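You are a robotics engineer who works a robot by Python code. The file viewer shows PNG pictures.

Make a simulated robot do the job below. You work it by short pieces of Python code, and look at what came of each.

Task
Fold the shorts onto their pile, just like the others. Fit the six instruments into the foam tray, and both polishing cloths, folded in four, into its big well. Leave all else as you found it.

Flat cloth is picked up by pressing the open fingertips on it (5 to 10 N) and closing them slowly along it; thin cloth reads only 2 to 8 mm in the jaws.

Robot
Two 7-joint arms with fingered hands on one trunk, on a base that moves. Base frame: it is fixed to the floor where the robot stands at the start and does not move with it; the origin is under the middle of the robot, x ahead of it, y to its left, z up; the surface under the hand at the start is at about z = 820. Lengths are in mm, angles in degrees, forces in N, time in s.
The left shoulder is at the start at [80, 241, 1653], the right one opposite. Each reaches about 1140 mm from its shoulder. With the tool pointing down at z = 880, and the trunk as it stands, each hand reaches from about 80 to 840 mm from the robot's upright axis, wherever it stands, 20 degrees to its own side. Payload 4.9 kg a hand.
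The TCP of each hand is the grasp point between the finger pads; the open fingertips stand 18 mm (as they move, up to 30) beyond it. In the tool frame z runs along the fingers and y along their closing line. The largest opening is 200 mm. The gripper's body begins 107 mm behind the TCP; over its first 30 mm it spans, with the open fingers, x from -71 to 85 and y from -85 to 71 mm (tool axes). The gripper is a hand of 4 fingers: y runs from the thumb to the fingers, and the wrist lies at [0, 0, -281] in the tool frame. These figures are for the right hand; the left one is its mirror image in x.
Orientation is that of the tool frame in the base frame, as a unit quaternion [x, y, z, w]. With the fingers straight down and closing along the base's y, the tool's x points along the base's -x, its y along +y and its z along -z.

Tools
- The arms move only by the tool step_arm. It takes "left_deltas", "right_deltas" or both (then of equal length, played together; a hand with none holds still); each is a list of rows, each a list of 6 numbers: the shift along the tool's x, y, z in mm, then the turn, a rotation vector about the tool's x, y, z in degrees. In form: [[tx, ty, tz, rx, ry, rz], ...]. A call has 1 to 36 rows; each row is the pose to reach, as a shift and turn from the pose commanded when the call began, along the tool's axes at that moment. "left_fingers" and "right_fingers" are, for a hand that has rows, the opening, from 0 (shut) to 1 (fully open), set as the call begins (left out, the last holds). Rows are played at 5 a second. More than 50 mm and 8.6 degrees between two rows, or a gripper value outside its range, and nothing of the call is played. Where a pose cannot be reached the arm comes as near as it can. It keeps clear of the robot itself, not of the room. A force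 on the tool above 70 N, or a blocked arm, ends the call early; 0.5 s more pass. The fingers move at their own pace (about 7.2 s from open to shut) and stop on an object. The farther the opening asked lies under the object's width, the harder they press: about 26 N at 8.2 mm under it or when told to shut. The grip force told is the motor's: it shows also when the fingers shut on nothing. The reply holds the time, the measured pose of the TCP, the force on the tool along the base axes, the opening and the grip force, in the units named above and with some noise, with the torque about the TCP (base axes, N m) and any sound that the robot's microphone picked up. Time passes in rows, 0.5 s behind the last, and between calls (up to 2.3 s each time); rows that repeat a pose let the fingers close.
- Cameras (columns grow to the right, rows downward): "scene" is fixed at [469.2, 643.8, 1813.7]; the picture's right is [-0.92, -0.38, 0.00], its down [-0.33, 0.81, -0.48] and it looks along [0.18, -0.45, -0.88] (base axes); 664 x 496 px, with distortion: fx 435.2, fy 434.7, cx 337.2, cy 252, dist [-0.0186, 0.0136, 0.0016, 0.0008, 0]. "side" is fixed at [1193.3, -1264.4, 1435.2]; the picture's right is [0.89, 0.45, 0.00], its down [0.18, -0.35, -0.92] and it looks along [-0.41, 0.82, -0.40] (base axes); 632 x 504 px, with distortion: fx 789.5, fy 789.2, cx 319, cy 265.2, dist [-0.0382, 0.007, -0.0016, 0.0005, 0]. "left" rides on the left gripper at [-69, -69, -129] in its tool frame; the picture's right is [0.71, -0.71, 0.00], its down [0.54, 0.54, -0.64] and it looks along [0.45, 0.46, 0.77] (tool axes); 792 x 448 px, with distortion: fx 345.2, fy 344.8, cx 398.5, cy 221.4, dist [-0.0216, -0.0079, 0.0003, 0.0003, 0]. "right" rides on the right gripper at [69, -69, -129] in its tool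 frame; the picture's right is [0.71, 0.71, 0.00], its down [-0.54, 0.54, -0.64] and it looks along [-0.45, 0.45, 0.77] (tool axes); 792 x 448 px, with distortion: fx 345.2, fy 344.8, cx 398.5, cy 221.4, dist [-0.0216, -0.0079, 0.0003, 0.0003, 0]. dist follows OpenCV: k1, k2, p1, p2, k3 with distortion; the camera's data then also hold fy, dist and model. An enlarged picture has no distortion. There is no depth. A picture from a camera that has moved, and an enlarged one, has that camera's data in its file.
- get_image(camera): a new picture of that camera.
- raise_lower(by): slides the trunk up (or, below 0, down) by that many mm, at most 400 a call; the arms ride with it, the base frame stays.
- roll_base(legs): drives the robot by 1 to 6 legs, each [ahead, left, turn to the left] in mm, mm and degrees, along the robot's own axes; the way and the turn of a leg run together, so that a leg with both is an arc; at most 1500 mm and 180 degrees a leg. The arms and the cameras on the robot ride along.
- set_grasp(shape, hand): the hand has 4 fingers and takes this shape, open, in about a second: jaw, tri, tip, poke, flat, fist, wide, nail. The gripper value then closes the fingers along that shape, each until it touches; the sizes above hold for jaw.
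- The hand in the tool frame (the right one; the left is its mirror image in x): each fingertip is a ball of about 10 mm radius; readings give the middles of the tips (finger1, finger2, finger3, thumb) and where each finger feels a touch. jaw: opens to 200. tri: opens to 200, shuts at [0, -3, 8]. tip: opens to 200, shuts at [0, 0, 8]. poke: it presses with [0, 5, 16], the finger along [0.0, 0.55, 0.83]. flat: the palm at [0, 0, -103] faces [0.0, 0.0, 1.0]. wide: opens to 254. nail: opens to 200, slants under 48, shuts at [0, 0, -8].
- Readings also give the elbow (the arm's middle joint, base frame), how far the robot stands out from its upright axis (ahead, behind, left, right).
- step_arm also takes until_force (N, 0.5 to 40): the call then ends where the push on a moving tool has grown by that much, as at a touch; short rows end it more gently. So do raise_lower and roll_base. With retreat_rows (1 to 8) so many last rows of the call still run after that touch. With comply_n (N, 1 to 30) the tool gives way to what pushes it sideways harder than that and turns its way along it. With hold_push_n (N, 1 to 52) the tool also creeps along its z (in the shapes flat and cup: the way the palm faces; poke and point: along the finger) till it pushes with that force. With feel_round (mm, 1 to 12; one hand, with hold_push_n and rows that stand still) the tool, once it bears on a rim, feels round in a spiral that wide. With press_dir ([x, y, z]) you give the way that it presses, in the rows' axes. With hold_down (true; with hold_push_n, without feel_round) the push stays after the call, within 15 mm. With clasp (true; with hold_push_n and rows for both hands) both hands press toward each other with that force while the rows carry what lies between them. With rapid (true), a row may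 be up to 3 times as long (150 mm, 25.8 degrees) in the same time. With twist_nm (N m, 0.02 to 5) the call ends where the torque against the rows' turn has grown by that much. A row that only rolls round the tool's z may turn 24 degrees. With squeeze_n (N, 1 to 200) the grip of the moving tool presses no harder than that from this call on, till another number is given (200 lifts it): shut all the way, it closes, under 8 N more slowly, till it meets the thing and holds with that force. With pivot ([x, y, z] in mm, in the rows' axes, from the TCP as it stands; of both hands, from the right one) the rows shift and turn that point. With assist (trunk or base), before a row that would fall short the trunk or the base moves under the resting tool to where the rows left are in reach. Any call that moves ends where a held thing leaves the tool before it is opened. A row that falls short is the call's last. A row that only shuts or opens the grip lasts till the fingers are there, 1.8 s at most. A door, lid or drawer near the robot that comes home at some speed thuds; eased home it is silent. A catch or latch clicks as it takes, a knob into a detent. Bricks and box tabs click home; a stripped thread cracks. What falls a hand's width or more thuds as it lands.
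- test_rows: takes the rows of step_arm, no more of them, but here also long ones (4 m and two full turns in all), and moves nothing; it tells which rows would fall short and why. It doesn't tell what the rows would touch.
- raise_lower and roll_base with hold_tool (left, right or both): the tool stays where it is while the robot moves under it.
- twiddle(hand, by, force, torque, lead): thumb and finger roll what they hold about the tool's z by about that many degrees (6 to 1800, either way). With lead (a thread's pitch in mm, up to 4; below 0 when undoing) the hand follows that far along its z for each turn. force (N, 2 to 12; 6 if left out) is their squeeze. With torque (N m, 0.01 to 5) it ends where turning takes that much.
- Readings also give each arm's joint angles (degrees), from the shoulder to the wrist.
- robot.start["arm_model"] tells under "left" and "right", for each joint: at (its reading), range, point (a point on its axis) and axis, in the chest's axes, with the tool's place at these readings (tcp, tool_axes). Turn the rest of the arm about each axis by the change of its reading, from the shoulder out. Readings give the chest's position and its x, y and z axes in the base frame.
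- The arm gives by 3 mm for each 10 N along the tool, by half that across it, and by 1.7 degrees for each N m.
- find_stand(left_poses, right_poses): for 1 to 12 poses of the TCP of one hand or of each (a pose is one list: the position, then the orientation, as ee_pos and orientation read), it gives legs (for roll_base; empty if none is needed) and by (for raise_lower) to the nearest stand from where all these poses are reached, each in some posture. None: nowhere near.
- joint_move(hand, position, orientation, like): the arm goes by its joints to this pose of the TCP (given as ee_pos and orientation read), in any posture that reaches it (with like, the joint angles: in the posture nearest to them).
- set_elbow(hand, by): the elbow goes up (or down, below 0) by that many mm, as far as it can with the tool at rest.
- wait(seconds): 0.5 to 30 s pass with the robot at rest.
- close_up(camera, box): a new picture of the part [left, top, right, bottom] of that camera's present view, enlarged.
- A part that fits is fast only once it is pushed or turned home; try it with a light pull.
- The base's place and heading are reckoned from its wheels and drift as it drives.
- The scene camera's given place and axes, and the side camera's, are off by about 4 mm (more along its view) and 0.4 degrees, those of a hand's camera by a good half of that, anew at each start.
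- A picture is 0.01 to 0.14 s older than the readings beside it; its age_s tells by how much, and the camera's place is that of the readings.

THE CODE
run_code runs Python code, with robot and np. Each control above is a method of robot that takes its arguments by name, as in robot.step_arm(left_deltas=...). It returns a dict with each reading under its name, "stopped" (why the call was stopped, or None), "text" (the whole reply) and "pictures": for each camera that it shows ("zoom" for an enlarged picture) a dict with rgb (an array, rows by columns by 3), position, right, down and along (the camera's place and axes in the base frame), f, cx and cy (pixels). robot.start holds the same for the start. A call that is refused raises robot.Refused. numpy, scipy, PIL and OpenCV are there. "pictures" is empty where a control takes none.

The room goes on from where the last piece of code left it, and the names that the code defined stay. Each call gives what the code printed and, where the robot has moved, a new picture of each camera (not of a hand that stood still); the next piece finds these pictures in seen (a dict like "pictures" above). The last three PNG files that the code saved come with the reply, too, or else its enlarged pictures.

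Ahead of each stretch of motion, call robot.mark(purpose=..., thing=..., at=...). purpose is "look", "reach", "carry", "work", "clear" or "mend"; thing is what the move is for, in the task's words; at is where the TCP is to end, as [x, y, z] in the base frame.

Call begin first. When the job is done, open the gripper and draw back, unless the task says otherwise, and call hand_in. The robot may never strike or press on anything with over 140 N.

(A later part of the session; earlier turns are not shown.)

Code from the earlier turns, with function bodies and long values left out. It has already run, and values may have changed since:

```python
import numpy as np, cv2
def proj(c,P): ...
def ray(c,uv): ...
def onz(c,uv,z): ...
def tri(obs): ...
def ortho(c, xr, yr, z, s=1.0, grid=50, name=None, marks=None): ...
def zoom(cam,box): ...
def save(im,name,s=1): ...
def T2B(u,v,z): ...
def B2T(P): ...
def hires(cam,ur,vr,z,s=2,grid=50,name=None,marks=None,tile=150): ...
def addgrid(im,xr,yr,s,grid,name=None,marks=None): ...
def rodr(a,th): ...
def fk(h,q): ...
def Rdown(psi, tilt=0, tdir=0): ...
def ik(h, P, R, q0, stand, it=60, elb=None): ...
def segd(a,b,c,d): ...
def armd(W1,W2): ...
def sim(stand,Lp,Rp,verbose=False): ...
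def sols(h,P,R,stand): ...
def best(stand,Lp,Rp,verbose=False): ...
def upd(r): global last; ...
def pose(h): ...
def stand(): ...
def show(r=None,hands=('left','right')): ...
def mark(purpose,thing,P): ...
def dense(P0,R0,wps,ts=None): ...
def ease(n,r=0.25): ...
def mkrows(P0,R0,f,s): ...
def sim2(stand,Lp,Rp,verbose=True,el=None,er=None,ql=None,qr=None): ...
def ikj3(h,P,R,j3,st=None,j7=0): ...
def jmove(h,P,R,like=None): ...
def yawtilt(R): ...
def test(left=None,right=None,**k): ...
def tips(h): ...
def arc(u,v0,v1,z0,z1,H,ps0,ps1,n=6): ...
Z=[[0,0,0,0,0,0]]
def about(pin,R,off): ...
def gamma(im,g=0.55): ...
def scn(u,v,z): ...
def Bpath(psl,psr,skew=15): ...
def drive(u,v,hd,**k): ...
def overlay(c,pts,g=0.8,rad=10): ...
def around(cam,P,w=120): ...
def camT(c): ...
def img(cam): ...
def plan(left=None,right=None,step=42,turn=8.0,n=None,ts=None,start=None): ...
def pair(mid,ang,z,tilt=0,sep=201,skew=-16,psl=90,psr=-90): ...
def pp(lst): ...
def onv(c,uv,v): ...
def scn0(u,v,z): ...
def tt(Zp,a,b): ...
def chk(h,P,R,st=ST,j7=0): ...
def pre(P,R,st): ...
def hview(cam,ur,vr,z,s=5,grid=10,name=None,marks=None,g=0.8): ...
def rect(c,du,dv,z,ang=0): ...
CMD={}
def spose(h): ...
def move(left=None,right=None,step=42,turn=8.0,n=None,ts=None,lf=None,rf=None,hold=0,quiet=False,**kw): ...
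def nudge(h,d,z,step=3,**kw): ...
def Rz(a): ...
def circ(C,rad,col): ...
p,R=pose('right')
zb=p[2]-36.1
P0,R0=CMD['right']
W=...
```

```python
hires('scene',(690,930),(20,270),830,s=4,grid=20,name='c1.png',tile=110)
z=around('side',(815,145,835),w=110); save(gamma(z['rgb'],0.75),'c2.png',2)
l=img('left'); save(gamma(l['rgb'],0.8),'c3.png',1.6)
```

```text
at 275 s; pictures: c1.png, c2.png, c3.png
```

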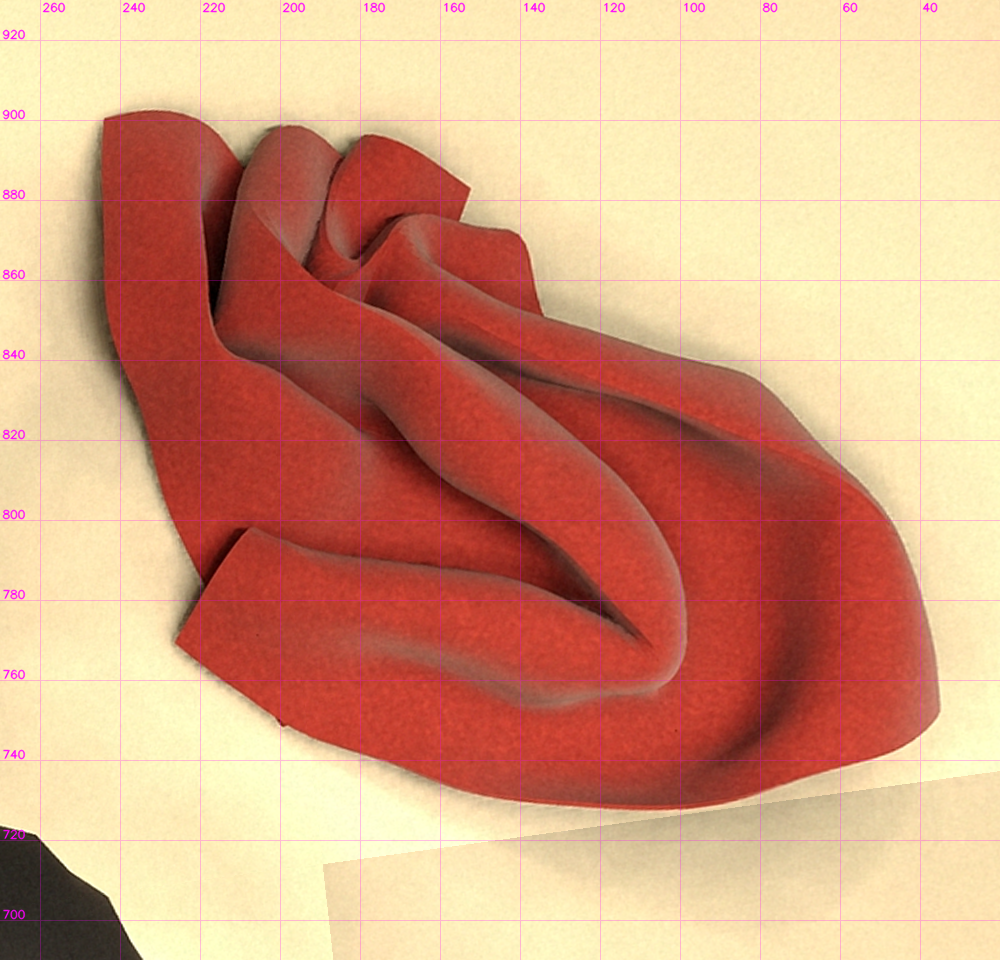

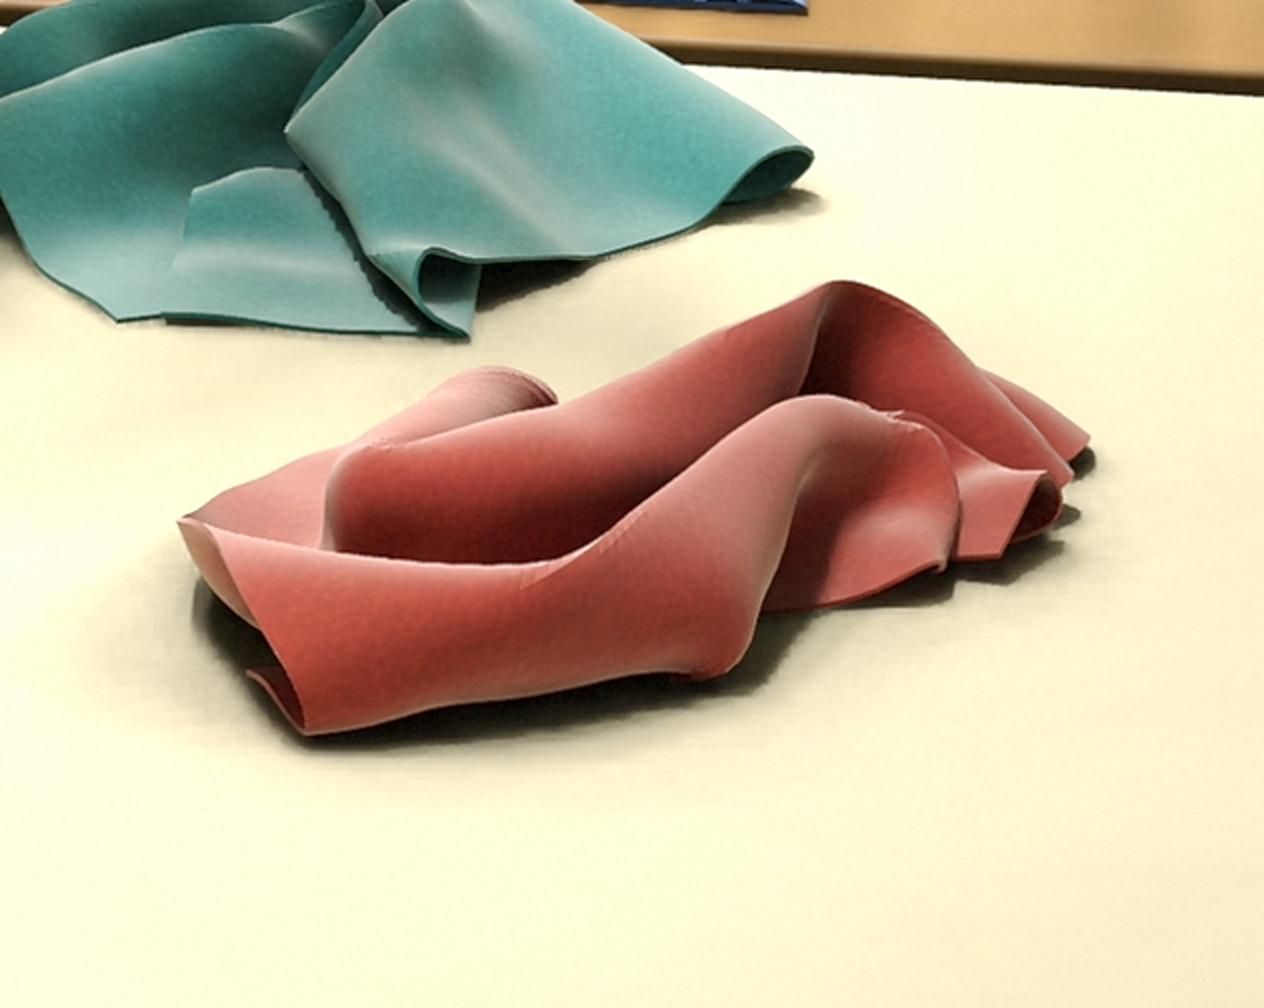

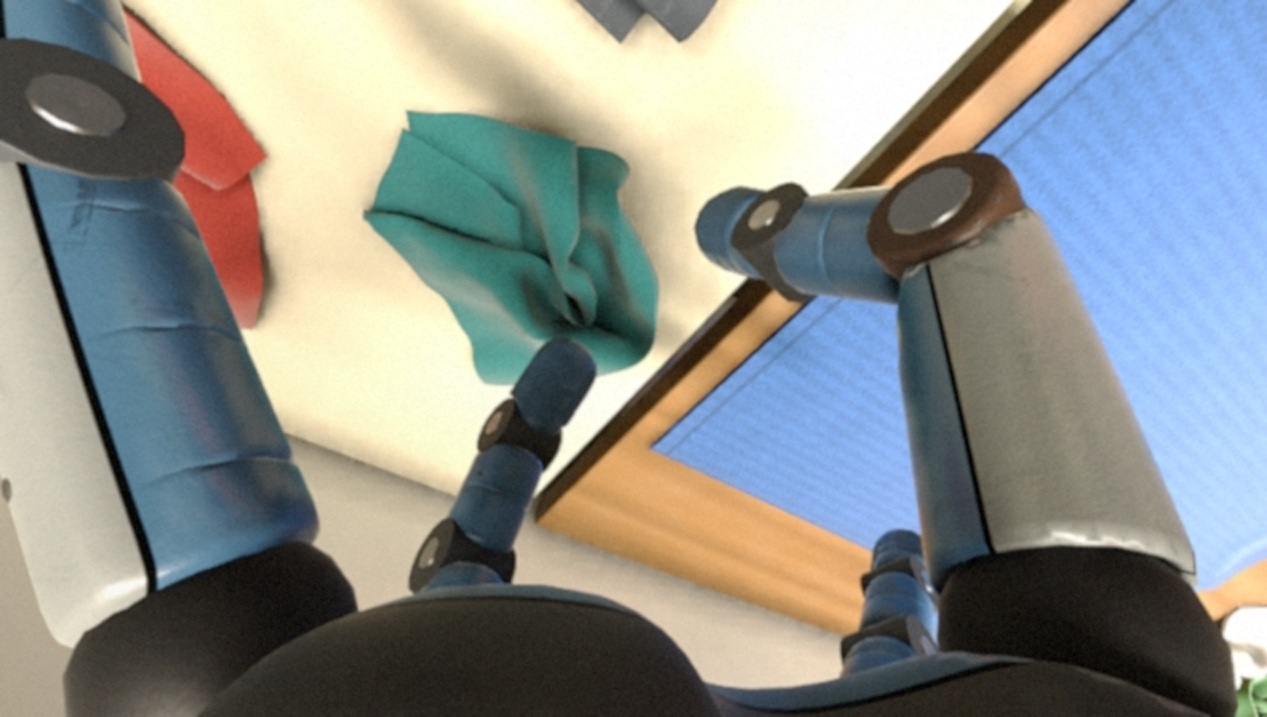

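```python
hires('scene',(830,930),(170,290),823,s=8,grid=10,name='c1.png',tile=70)
hview('left',(640,930),(180,490),825,s=3,grid=20,name='c2.png')
PA=np.array([868,237,848.])
t=test(left=[(np.array([790,290,950.]),Rdown(-95)),(PA+[0,0,50],Rdown(-90)),(PA,Rdown(-90))],right=[(np.array([590,-690,975.]),Rdown(-50,20,-15)),(np.array([500,-430,1000.]),Rdown(0))]); print(t['text'])
chk('left',PA,Rdown(-90),stand())
```

```text
12 rows; every row is in reach
every row is in reach
left fingertips at the last pose, as now bent (base frame): [[808.0, 326.0, 860.0], [801.0, 476.0, 839.0], [728.0, 607.0, 860.0], [734.0, 457.0, 839.0]]
right fingertips at the last pose, as now bent (base frame): [[567.0, -285.0, 994.0], [590.0, -245.0, 994.0], [631.0, -267.0, 994.0], [608.0, -308.0, 994.0]]
left [868. 237. 848.] [ 58  63 -90  76  64 -84  24] 0 [ 480.  370. 1192.]
at 275 s; pictures: scene, side, c1.png, c2.png
```

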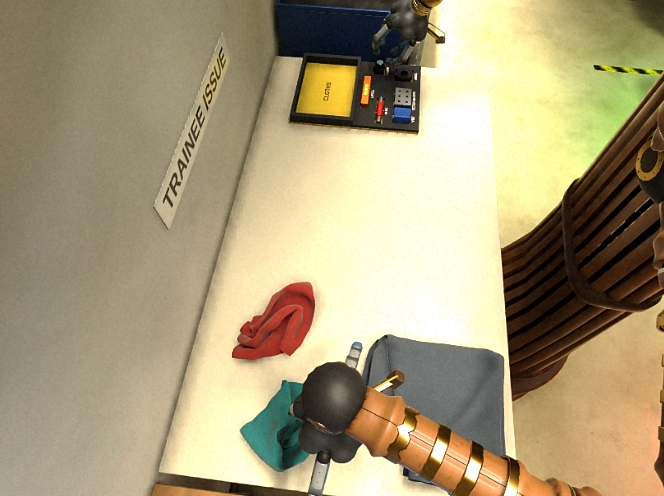

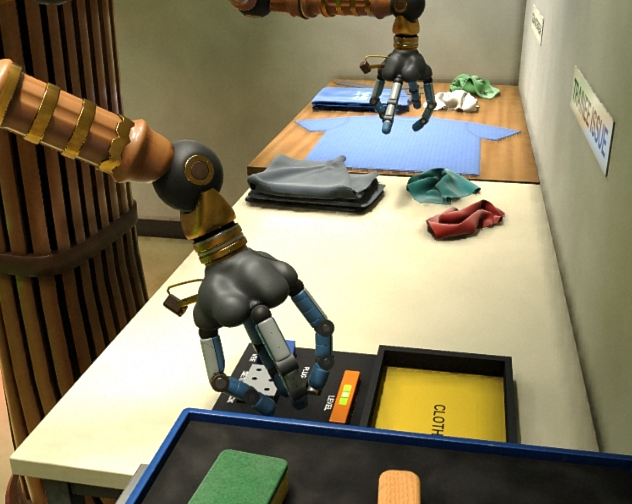

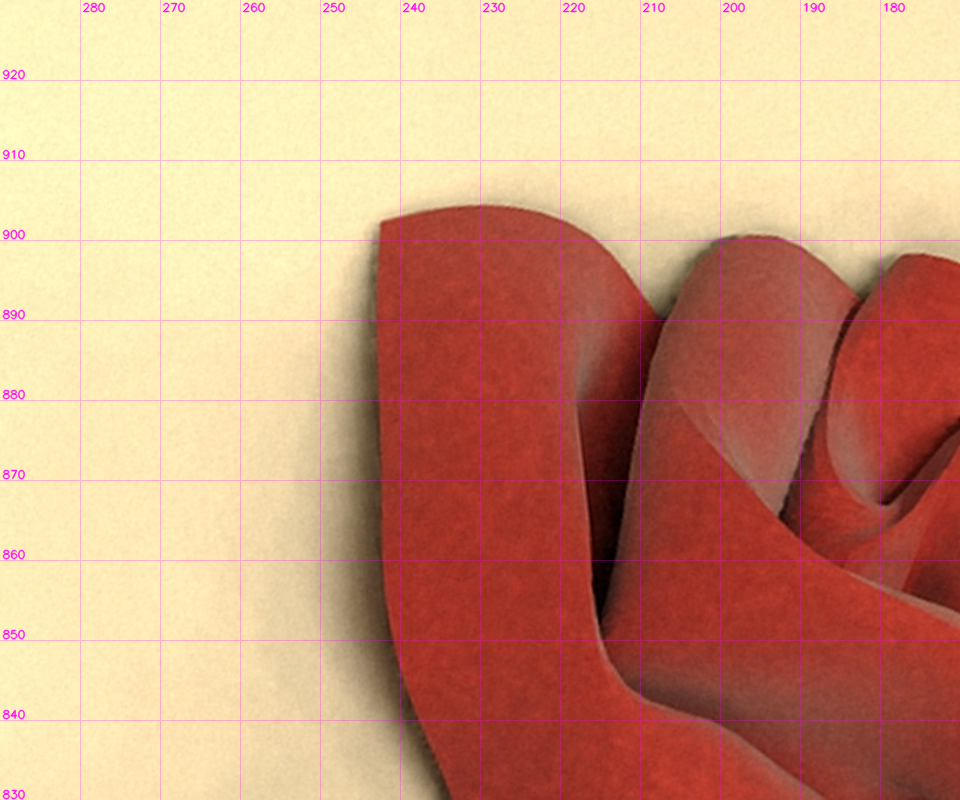

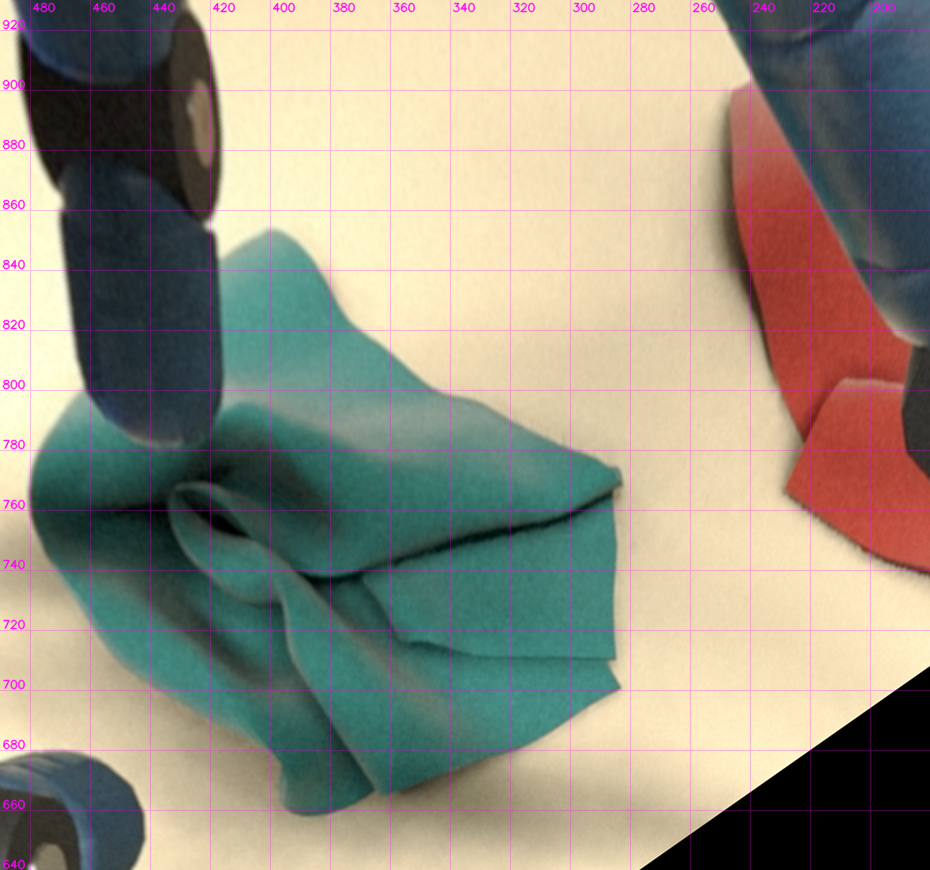

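```python
mark('reach','red polishing cloth, corner',PA)
r=move(left=[(np.array([790,290,955.]),Rdown(-95)),(PA+[0,0,55],Rdown(-90))],right=[(np.array([590,-690,975.]),Rdown(-50,20,-15)),(np.array([500,-430,1000.]),Rdown(0))],lf=0.17,hold=1)
show()
hview('left',(800,930),(160,290),823,s=7,grid=10,name='c1.png')
z=around('side',(868,225,840),w=70); save(gamma(z['rgb'],0.75),'c2.png',1.5)
l=img('left'); save(gamma(l['rgb'],0.8),'c3.png',1.6)
```

```text
stopped: None | t 277.9
left [867.2 236.4 902.3] (-90.3, 0.4) w 33.1 g 0.1 F [-2.2  0.1 -0.6] q [ 60  69 -92  82  69 -86  27] elb [ 483.  391. 1233.]
right [ 500.2 -431.  1001.1] (-0.0, 0.3) w 46.4 g 0.1 F [ 2.6  1.5 -0.5] q [  58  105 -119  145   74  -61   -8] elb [ 407. -780. 1491.]
stand [ 112.5 -160.2   -4.3 1396. ]
  > left joints allow a turn about the tool's z of: [200.0, -220.0]
  > right joints allow a turn about the tool's z of: [190.0, -170.0]
left [867.2 236.4 902.3] (-90.3, 0.4) w 33.1 g 0.1 F [-2.2  0.1 -0.6] q [ 60  69 -92  82  69 -86  27] elb [ 483.  391. 1233.]
right [ 500.2 -431.  1001.1] (-0.0, 0.3) w 46.4 g 0.1 F [ 2.6  1.5 -0.5] q [  58  105 -119  145   74  -61   -8] elb [ 407. -780. 1491.]
stand [ 112.5 -160.2   -4.3 1396. ]
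at 278 s; pictures: scene, right, left, side, c1.png, c2.png, c3.png
```

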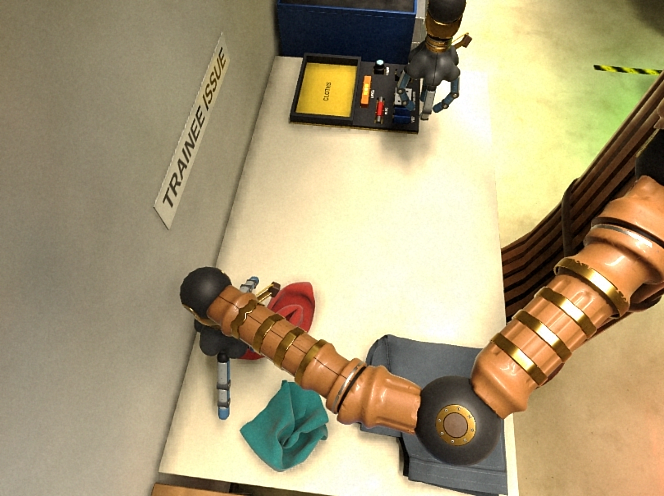

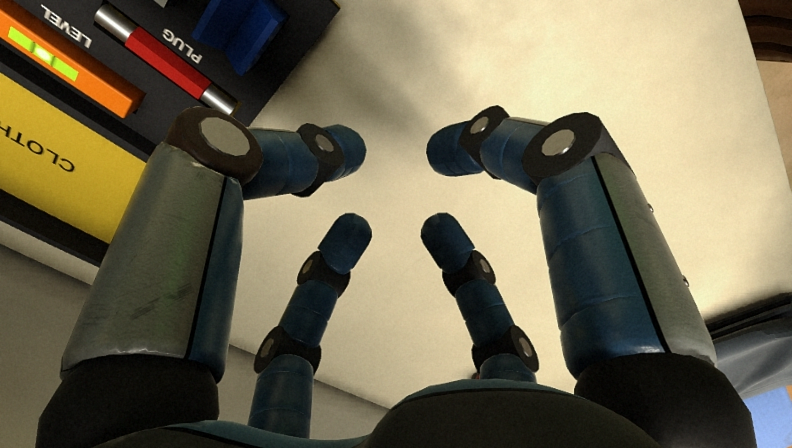

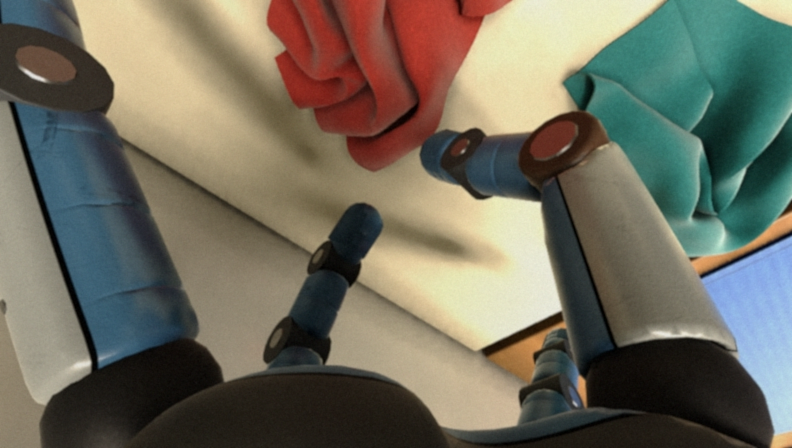

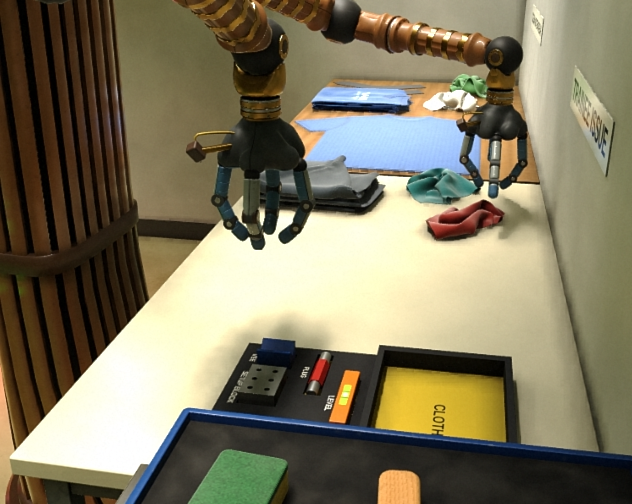

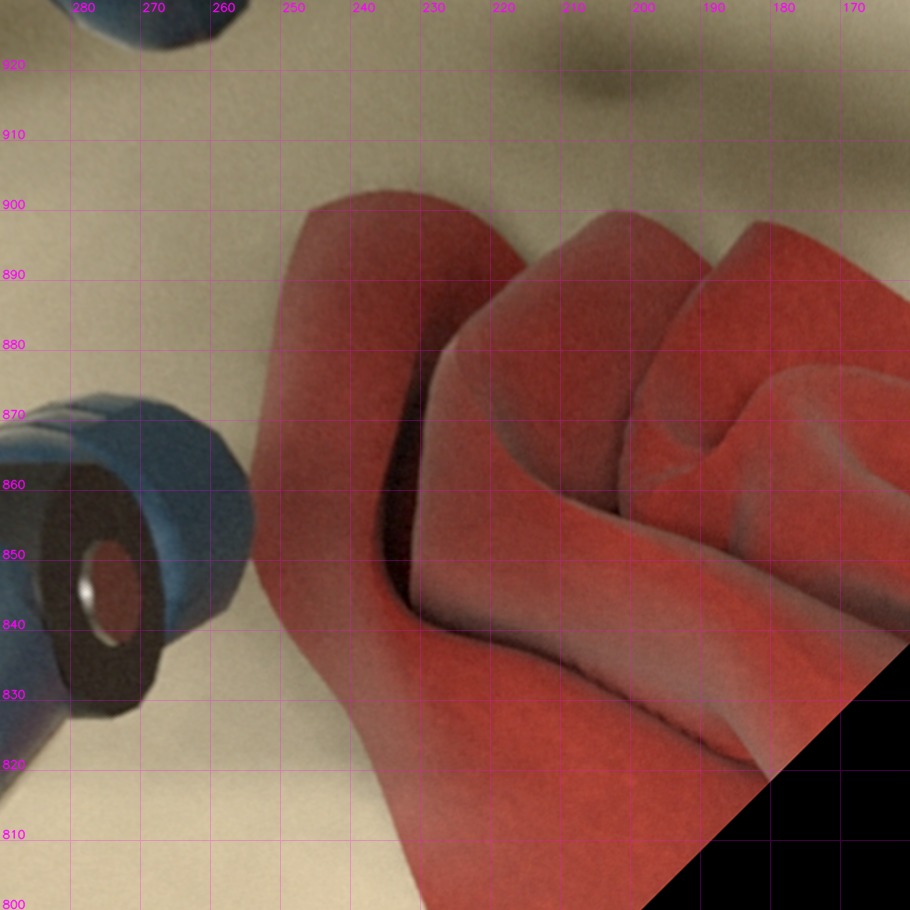

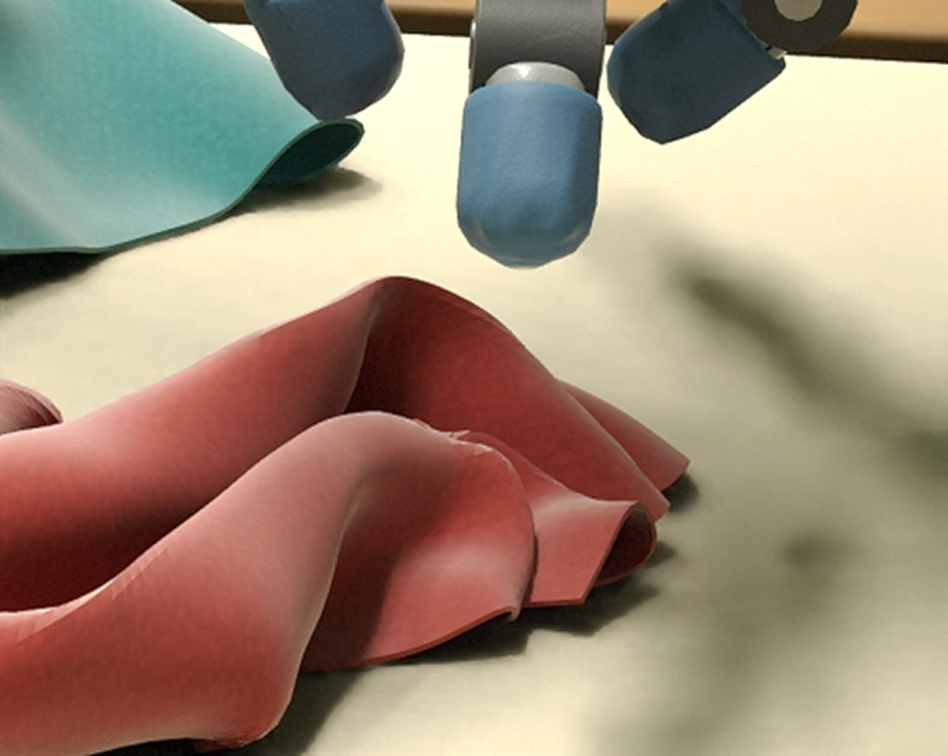

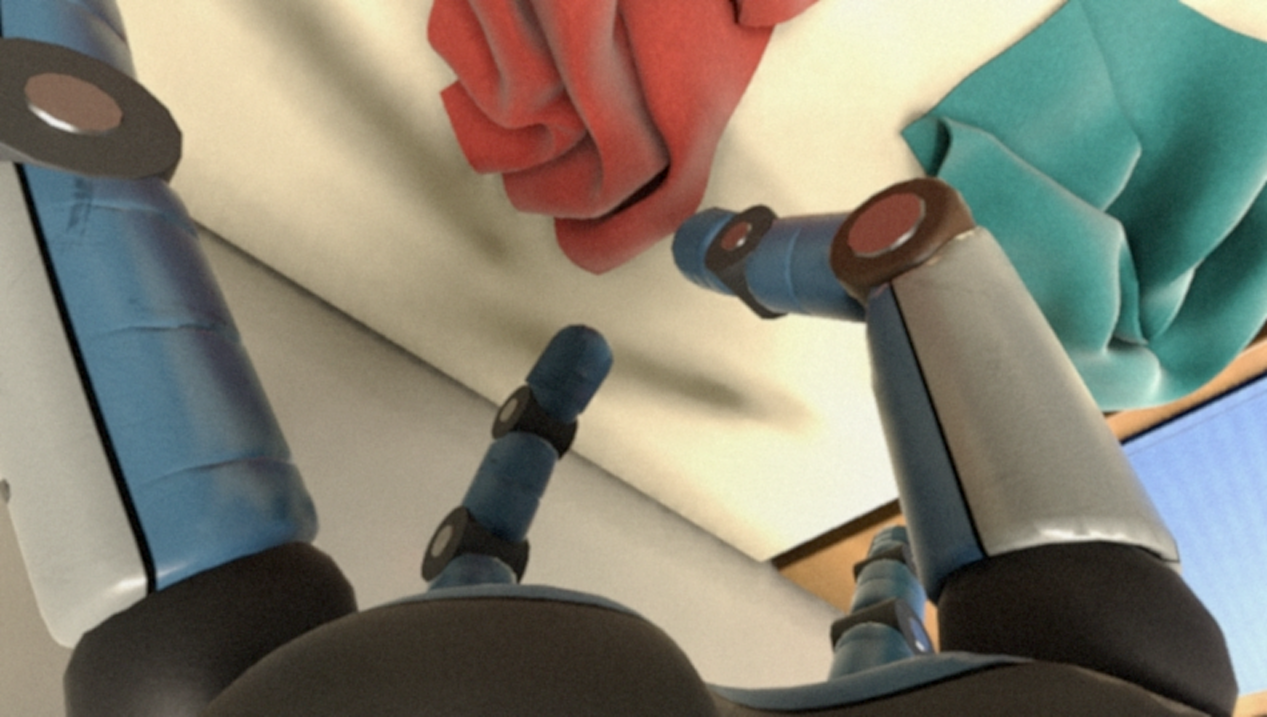

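```python
PA=np.array([866.5,236.8,847.])
r=move(left=[(PA,Rdown(-86))],step=19,lf=0.18)
r=upd(robot.step_arm(left_deltas=Z*7,hold_push_n=7))
show(hands=('left',))
l=img('left'); save(gamma(l['rgb'],0.8),'c1.png',1.3)
r=upd(robot.step_arm(left_deltas=Z*10,left_fingers=0,hold_push_n=7,squeeze_n=14))
show(hands=('left',)); print(r['left_fingertips'],r.get('left_touch'))
z=around('side',(868,225,840),w=70); save(gamma(z['rgb'],0.75),'c2.png',1.5)
l=zoom('left',[300,100,500,260]); save(gamma(l['rgb'],0.7),'c3.png',1.3)
```

```text
stopped: None | t 279.2
left [865.5 236.2 846.3] (-86.2, 0.1) w 34.6 g 0.1 F [-2.1  0.9  1.8] q [ 59  65 -94  78  66 -82  30] elb [ 479.  380. 1206.]
stand [ 112.5 -160.2   -4.3 1394.6]
  > left joints allow a turn about the tool's z of: [200.0, -170.0]
left [865.6 236.1 839.7] (-86.2, 0.1) w 36.5 g 0.1 F [-2.3  0.4  7.1] q [ 59  65 -94  77  66 -81  29] elb [ 480.  376. 1202.]
stand [ 112.5 -160.2   -4.3 1394.6]
left [865.6 236.3 839.1] (-86.0, 0.1) w 4.2 g 13.9 F [-2.   0.5  7.1] q [ 59  65 -94  77  66 -81  29] elb [ 480.  376. 1202.]
stand [ 112.5 -160.2   -4.3 1394.6]
[[-115.4, 0.3, 5.7], [0.2, 10.2, 6.6], [117.7, 0.3, 6.4], [-0.2, -8.8, 7.0]] None
at 284 s; pictures: scene, left, side, c1.png, c2.png, c3.png
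```

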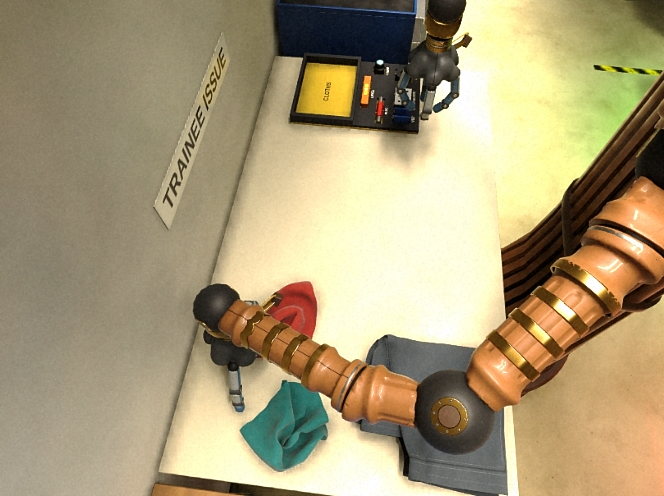

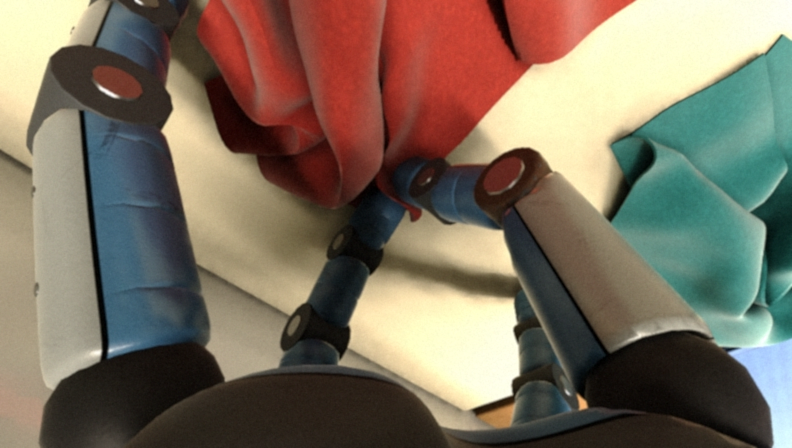

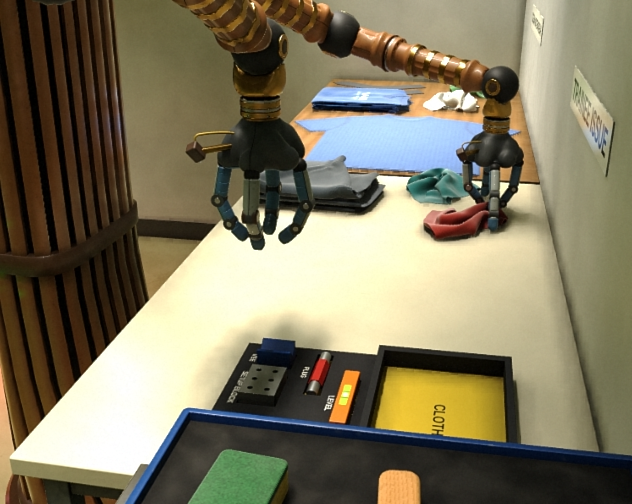

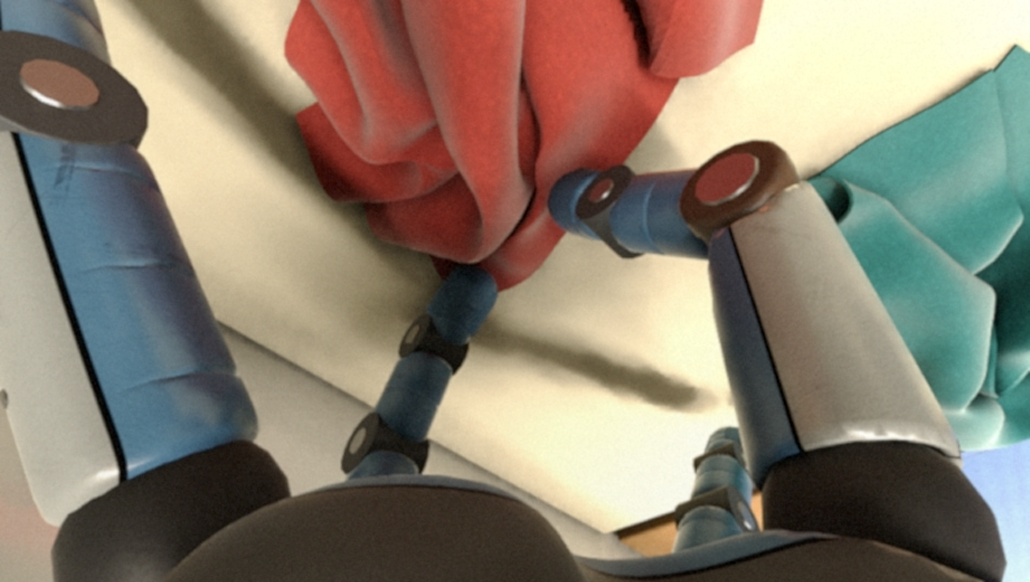

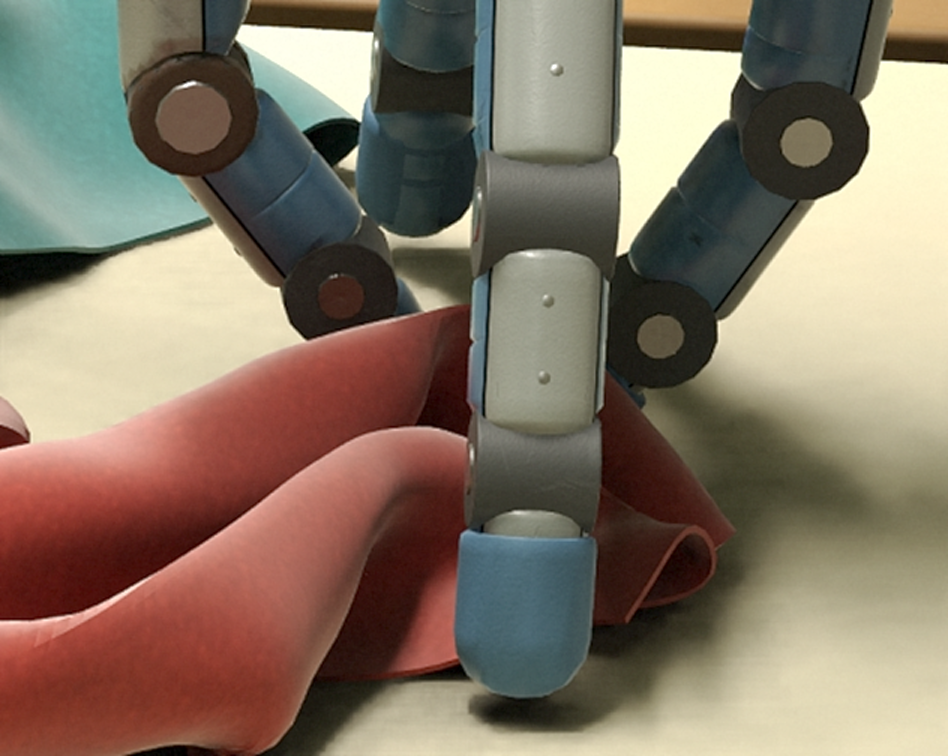

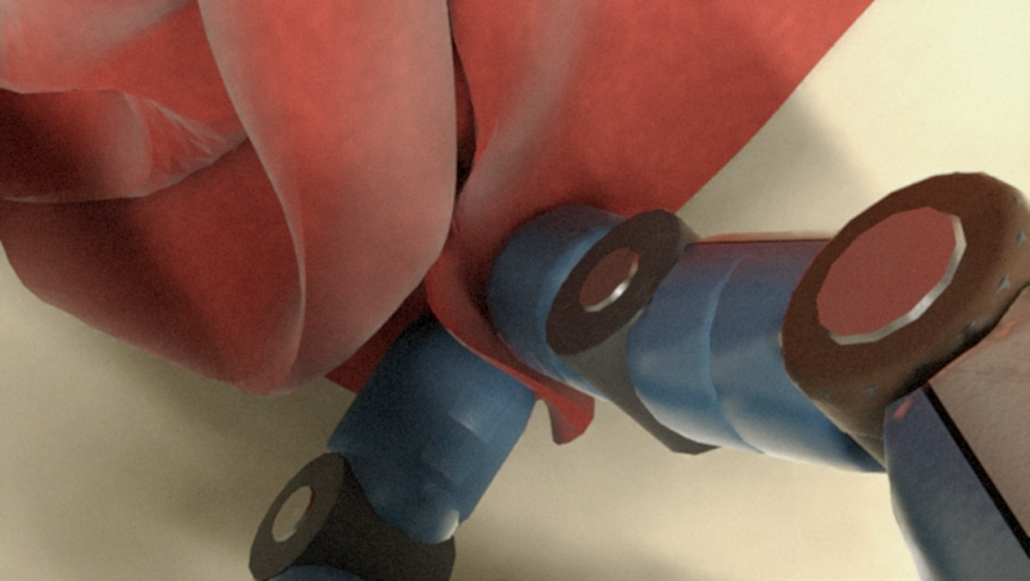

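```python
mark('work','red polishing cloth, shake out',(650,-100,1240))
r=upd(robot.raise_lower(by=150))
show()
for h in ('left','right'): CMD[h]=pose(h)
CMD['left']=(CMD['left'][0],Rdown(-86)); CMD['right']=(CMD['right'][0],Rdown(0))
L=[(np.array([820,170,1120.]),Rdown(-70)),(np.array([730,20,1215.]),Rdown(-30)),(np.array([660,-90,1245.]),Rdown(0))]
Rr=[(np.array([520,-470,1040.]),Rdown(0))]
t=test(left=L,right=Rr); print(t['text'])
l=img('left'); save(gamma(l['rgb'],0.8),'c1.png',1.3)
```

```text
left [865.7 236.5 984.5] (-86.2, 0.3) w 4.2 g 13.7 F [-3.6 -0.8 -1.1] q [ 59  64 -94  77  66 -81  29] elb [ 479.  375. 1350.]
right [ 500.4 -430.7 1150.6] (-0.0, 0.3) w 46.4 g 0.0 F [ 2.  -0.8  1.1] q [  58  105 -119  145   74  -61   -8] elb [ 407. -779. 1641.]
stand [ 112.5 -160.2   -4.3 1545.5]
16 rows; every row is in reach
every row is in reach
left fingertips at the last pose, as now bent (base frame): [[769.0, 128.0, 1240.0], [655.0, 105.0, 1238.0], [547.0, 64.0, 1239.0], [660.0, 87.0, 1238.0]]
right fingertips at the last pose, as now bent (base frame): [[598.0, -318.0, 1032.0], [621.0, -278.0, 1032.0], [661.0, -300.0, 1032.0], [639.0, -341.0, 1032.0]]
at 287 s; pictures: scene, right, left, side, c1.png
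```

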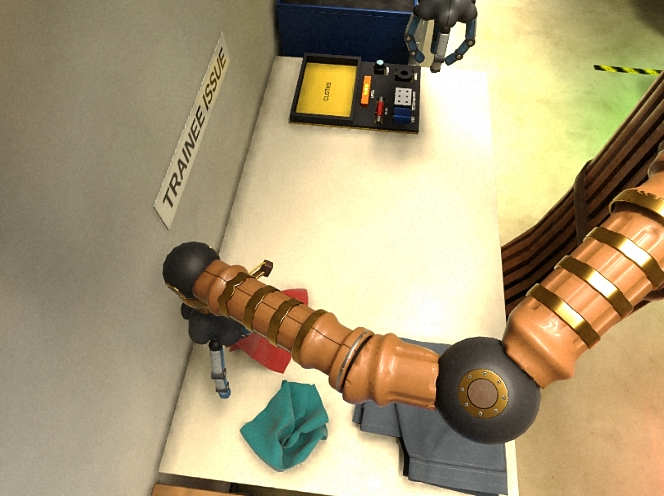

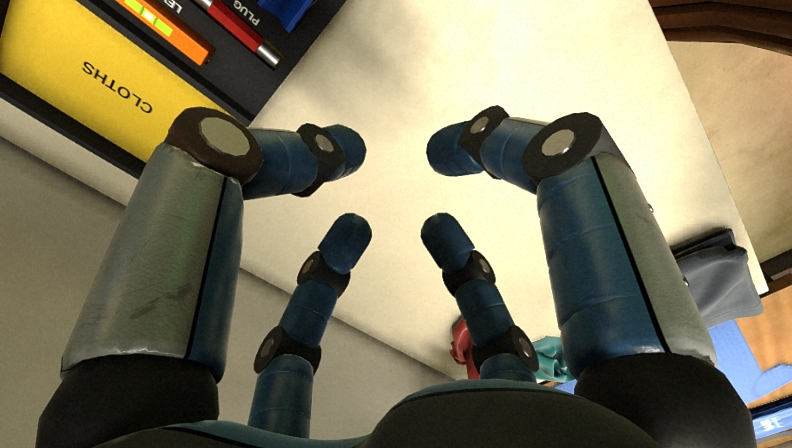

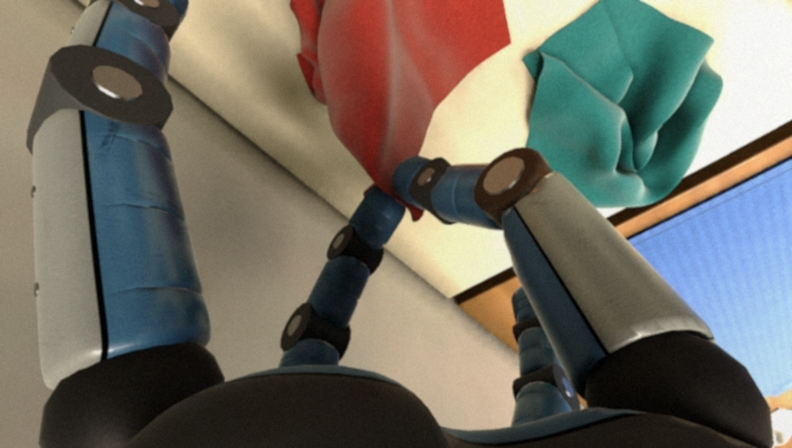

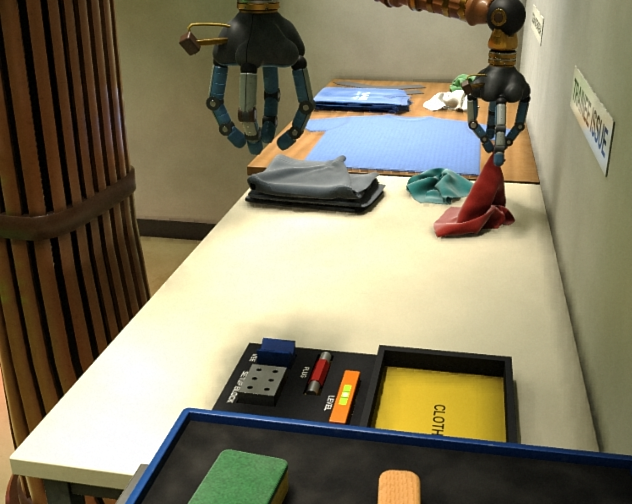

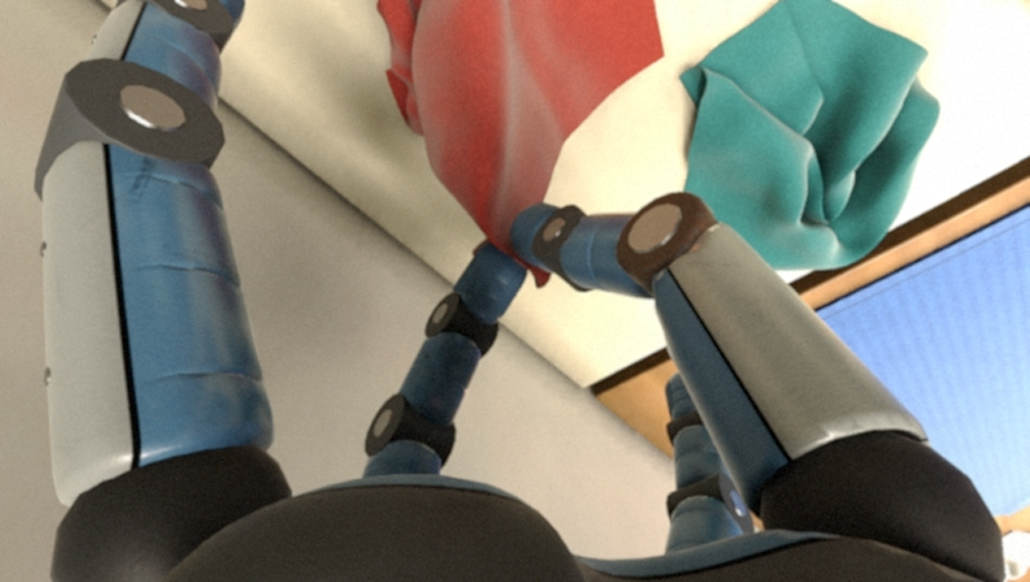

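```python
r=move(left=L,step=36,turn=7,hold=2)
show()
z=around('side',(660,-90,1040),w=250); save(gamma(z['rgb'],0.75),'c1.png',1.6)
z=around('scene',(660,-90,1020),w=250); save(gamma(z['rgb'],0.75),'c2.png',1.6)
```

```text
stopped: None | t 291.7
left [ 659.3  -89.7 1245.8] (-0.4, 0.3) w 4.2 g 13.8 F [-0.9 -0.2 -0.7] q [  41   66  -77  125   76 -114  172] elb [ 567.  286. 1372.]
stand [ 112.5 -160.2   -4.3 1544.9]
  > left joints allow a turn about the tool's z of: [340.0, 0.0]
left [ 659.3  -89.7 1245.8] (-0.4, 0.3) w 4.2 g 13.8 F [-0.9 -0.2 -0.7] q [  41   66  -77  125   76 -114  172] elb [ 567.  286. 1372.]
right [ 500.2 -431.9 1151. ] (-0.0, 0.3) w 46.4 g 0.1 F [ 1.9 -1.8  0.8] q [  58  105 -119  145   75  -61   -8] elb [ 407. -779. 1642.]
stand [ 112.5 -160.2   -4.3 1544.9]
at 292 s; pictures: scene, left, side, c1.png, c2.png
```

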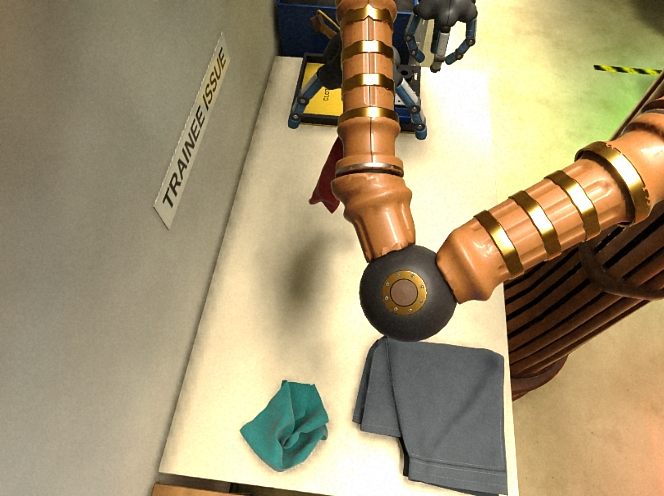

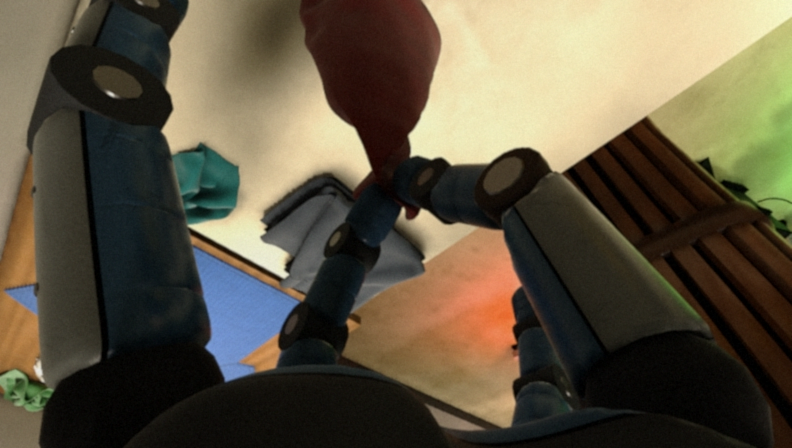

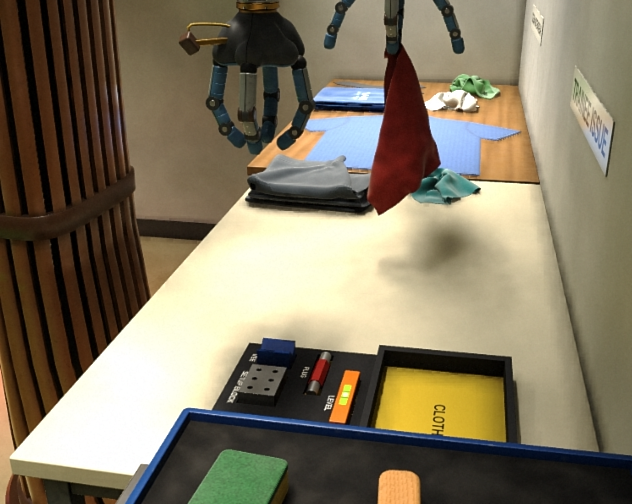

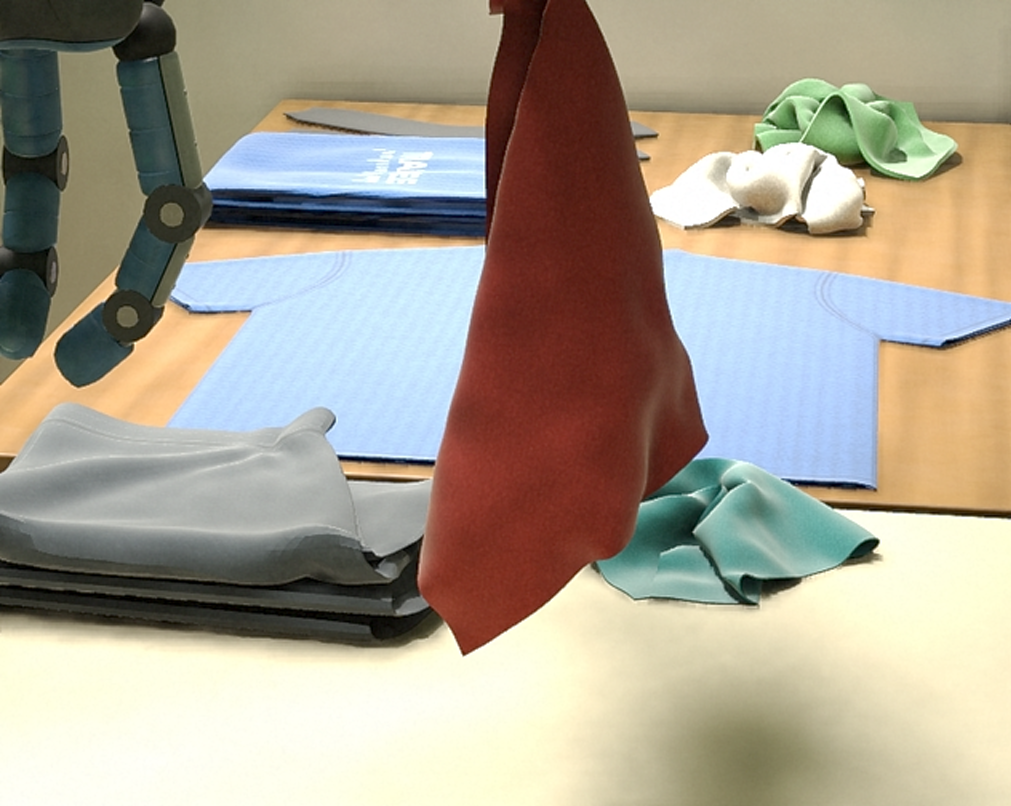

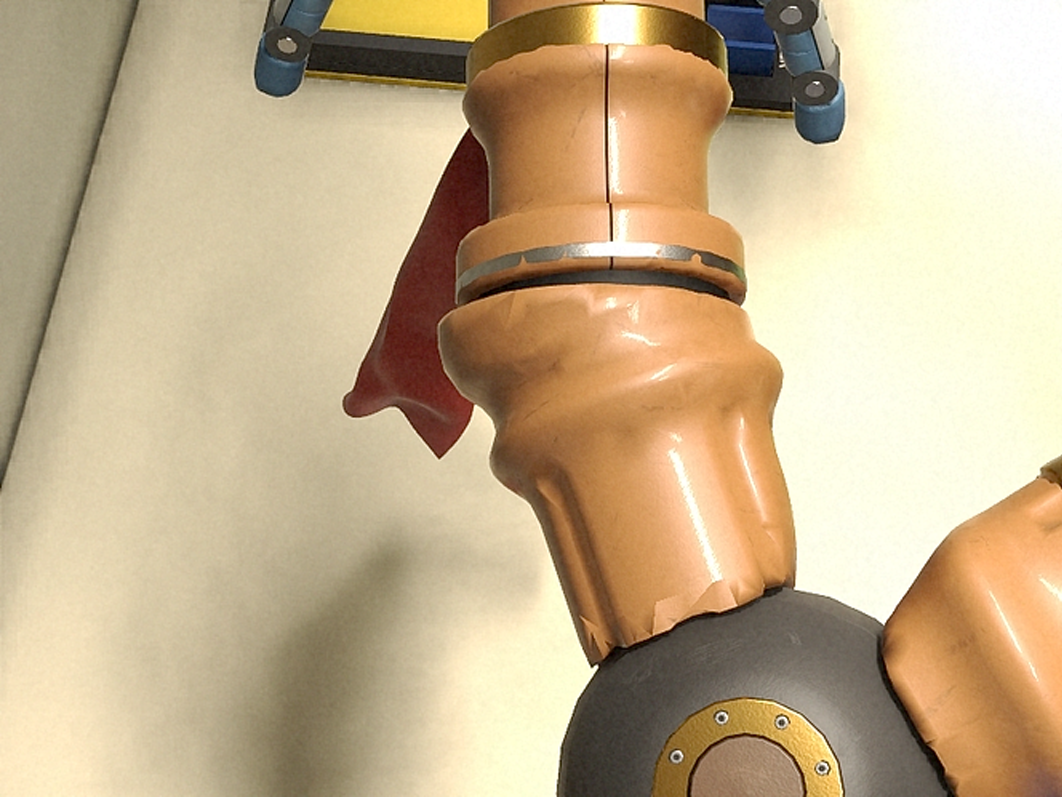

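```python
cs=img('side'); cr=img('right'); cc=img('scene')
for px in [(379,214),(440,162),(367,198),(386,55),(394,50),(418,190)]:
    print(px,[np.round(onv(cs,px,v)) for v in (-130,-90,-50)])
save(gamma(cr['rgb'],0.7),'c1.png',1.6)
print(np.round(proj(cr,np.array([[640,-90,950],[660,-90,1100],[750,-90,1050]]))))
z=zoom('side',[330,20,480,230]); save(gamma(z['rgb'],0.55),'c2.png',2)
z=zoom('left',[250,0,520,230]); save(gamma(z['rgb'],0.45),'c3.png',1.5)
```

```text
(379, 214) [array([ 651., -130.,  933.]), array([646., -90., 919.]), array([642., -50., 904.])]
(440, 162) [array([ 760., -130., 1041.]), array([ 759.,  -90., 1030.]), array([ 757.,  -50., 1019.])]
(367, 198) [array([ 627., -130.,  964.]), array([622., -90., 950.]), array([617., -50., 937.])]
(386, 55) [array([ 654., -130., 1230.]), array([ 650.,  -90., 1225.]), array([ 646.,  -50., 1219.])]
(394, 50) [array([ 668., -130., 1239.]), array([ 664.,  -90., 1234.]), array([ 660.,  -50., 1228.])]
(418, 190) [array([ 722., -130.,  985.]), array([720., -90., 972.]), array([718., -50., 960.])]
[[490. 300.]
 [501. 404.]
 [442. 388.]]
at 294 s; pictures: c1.png, c2.png, c3.png
```

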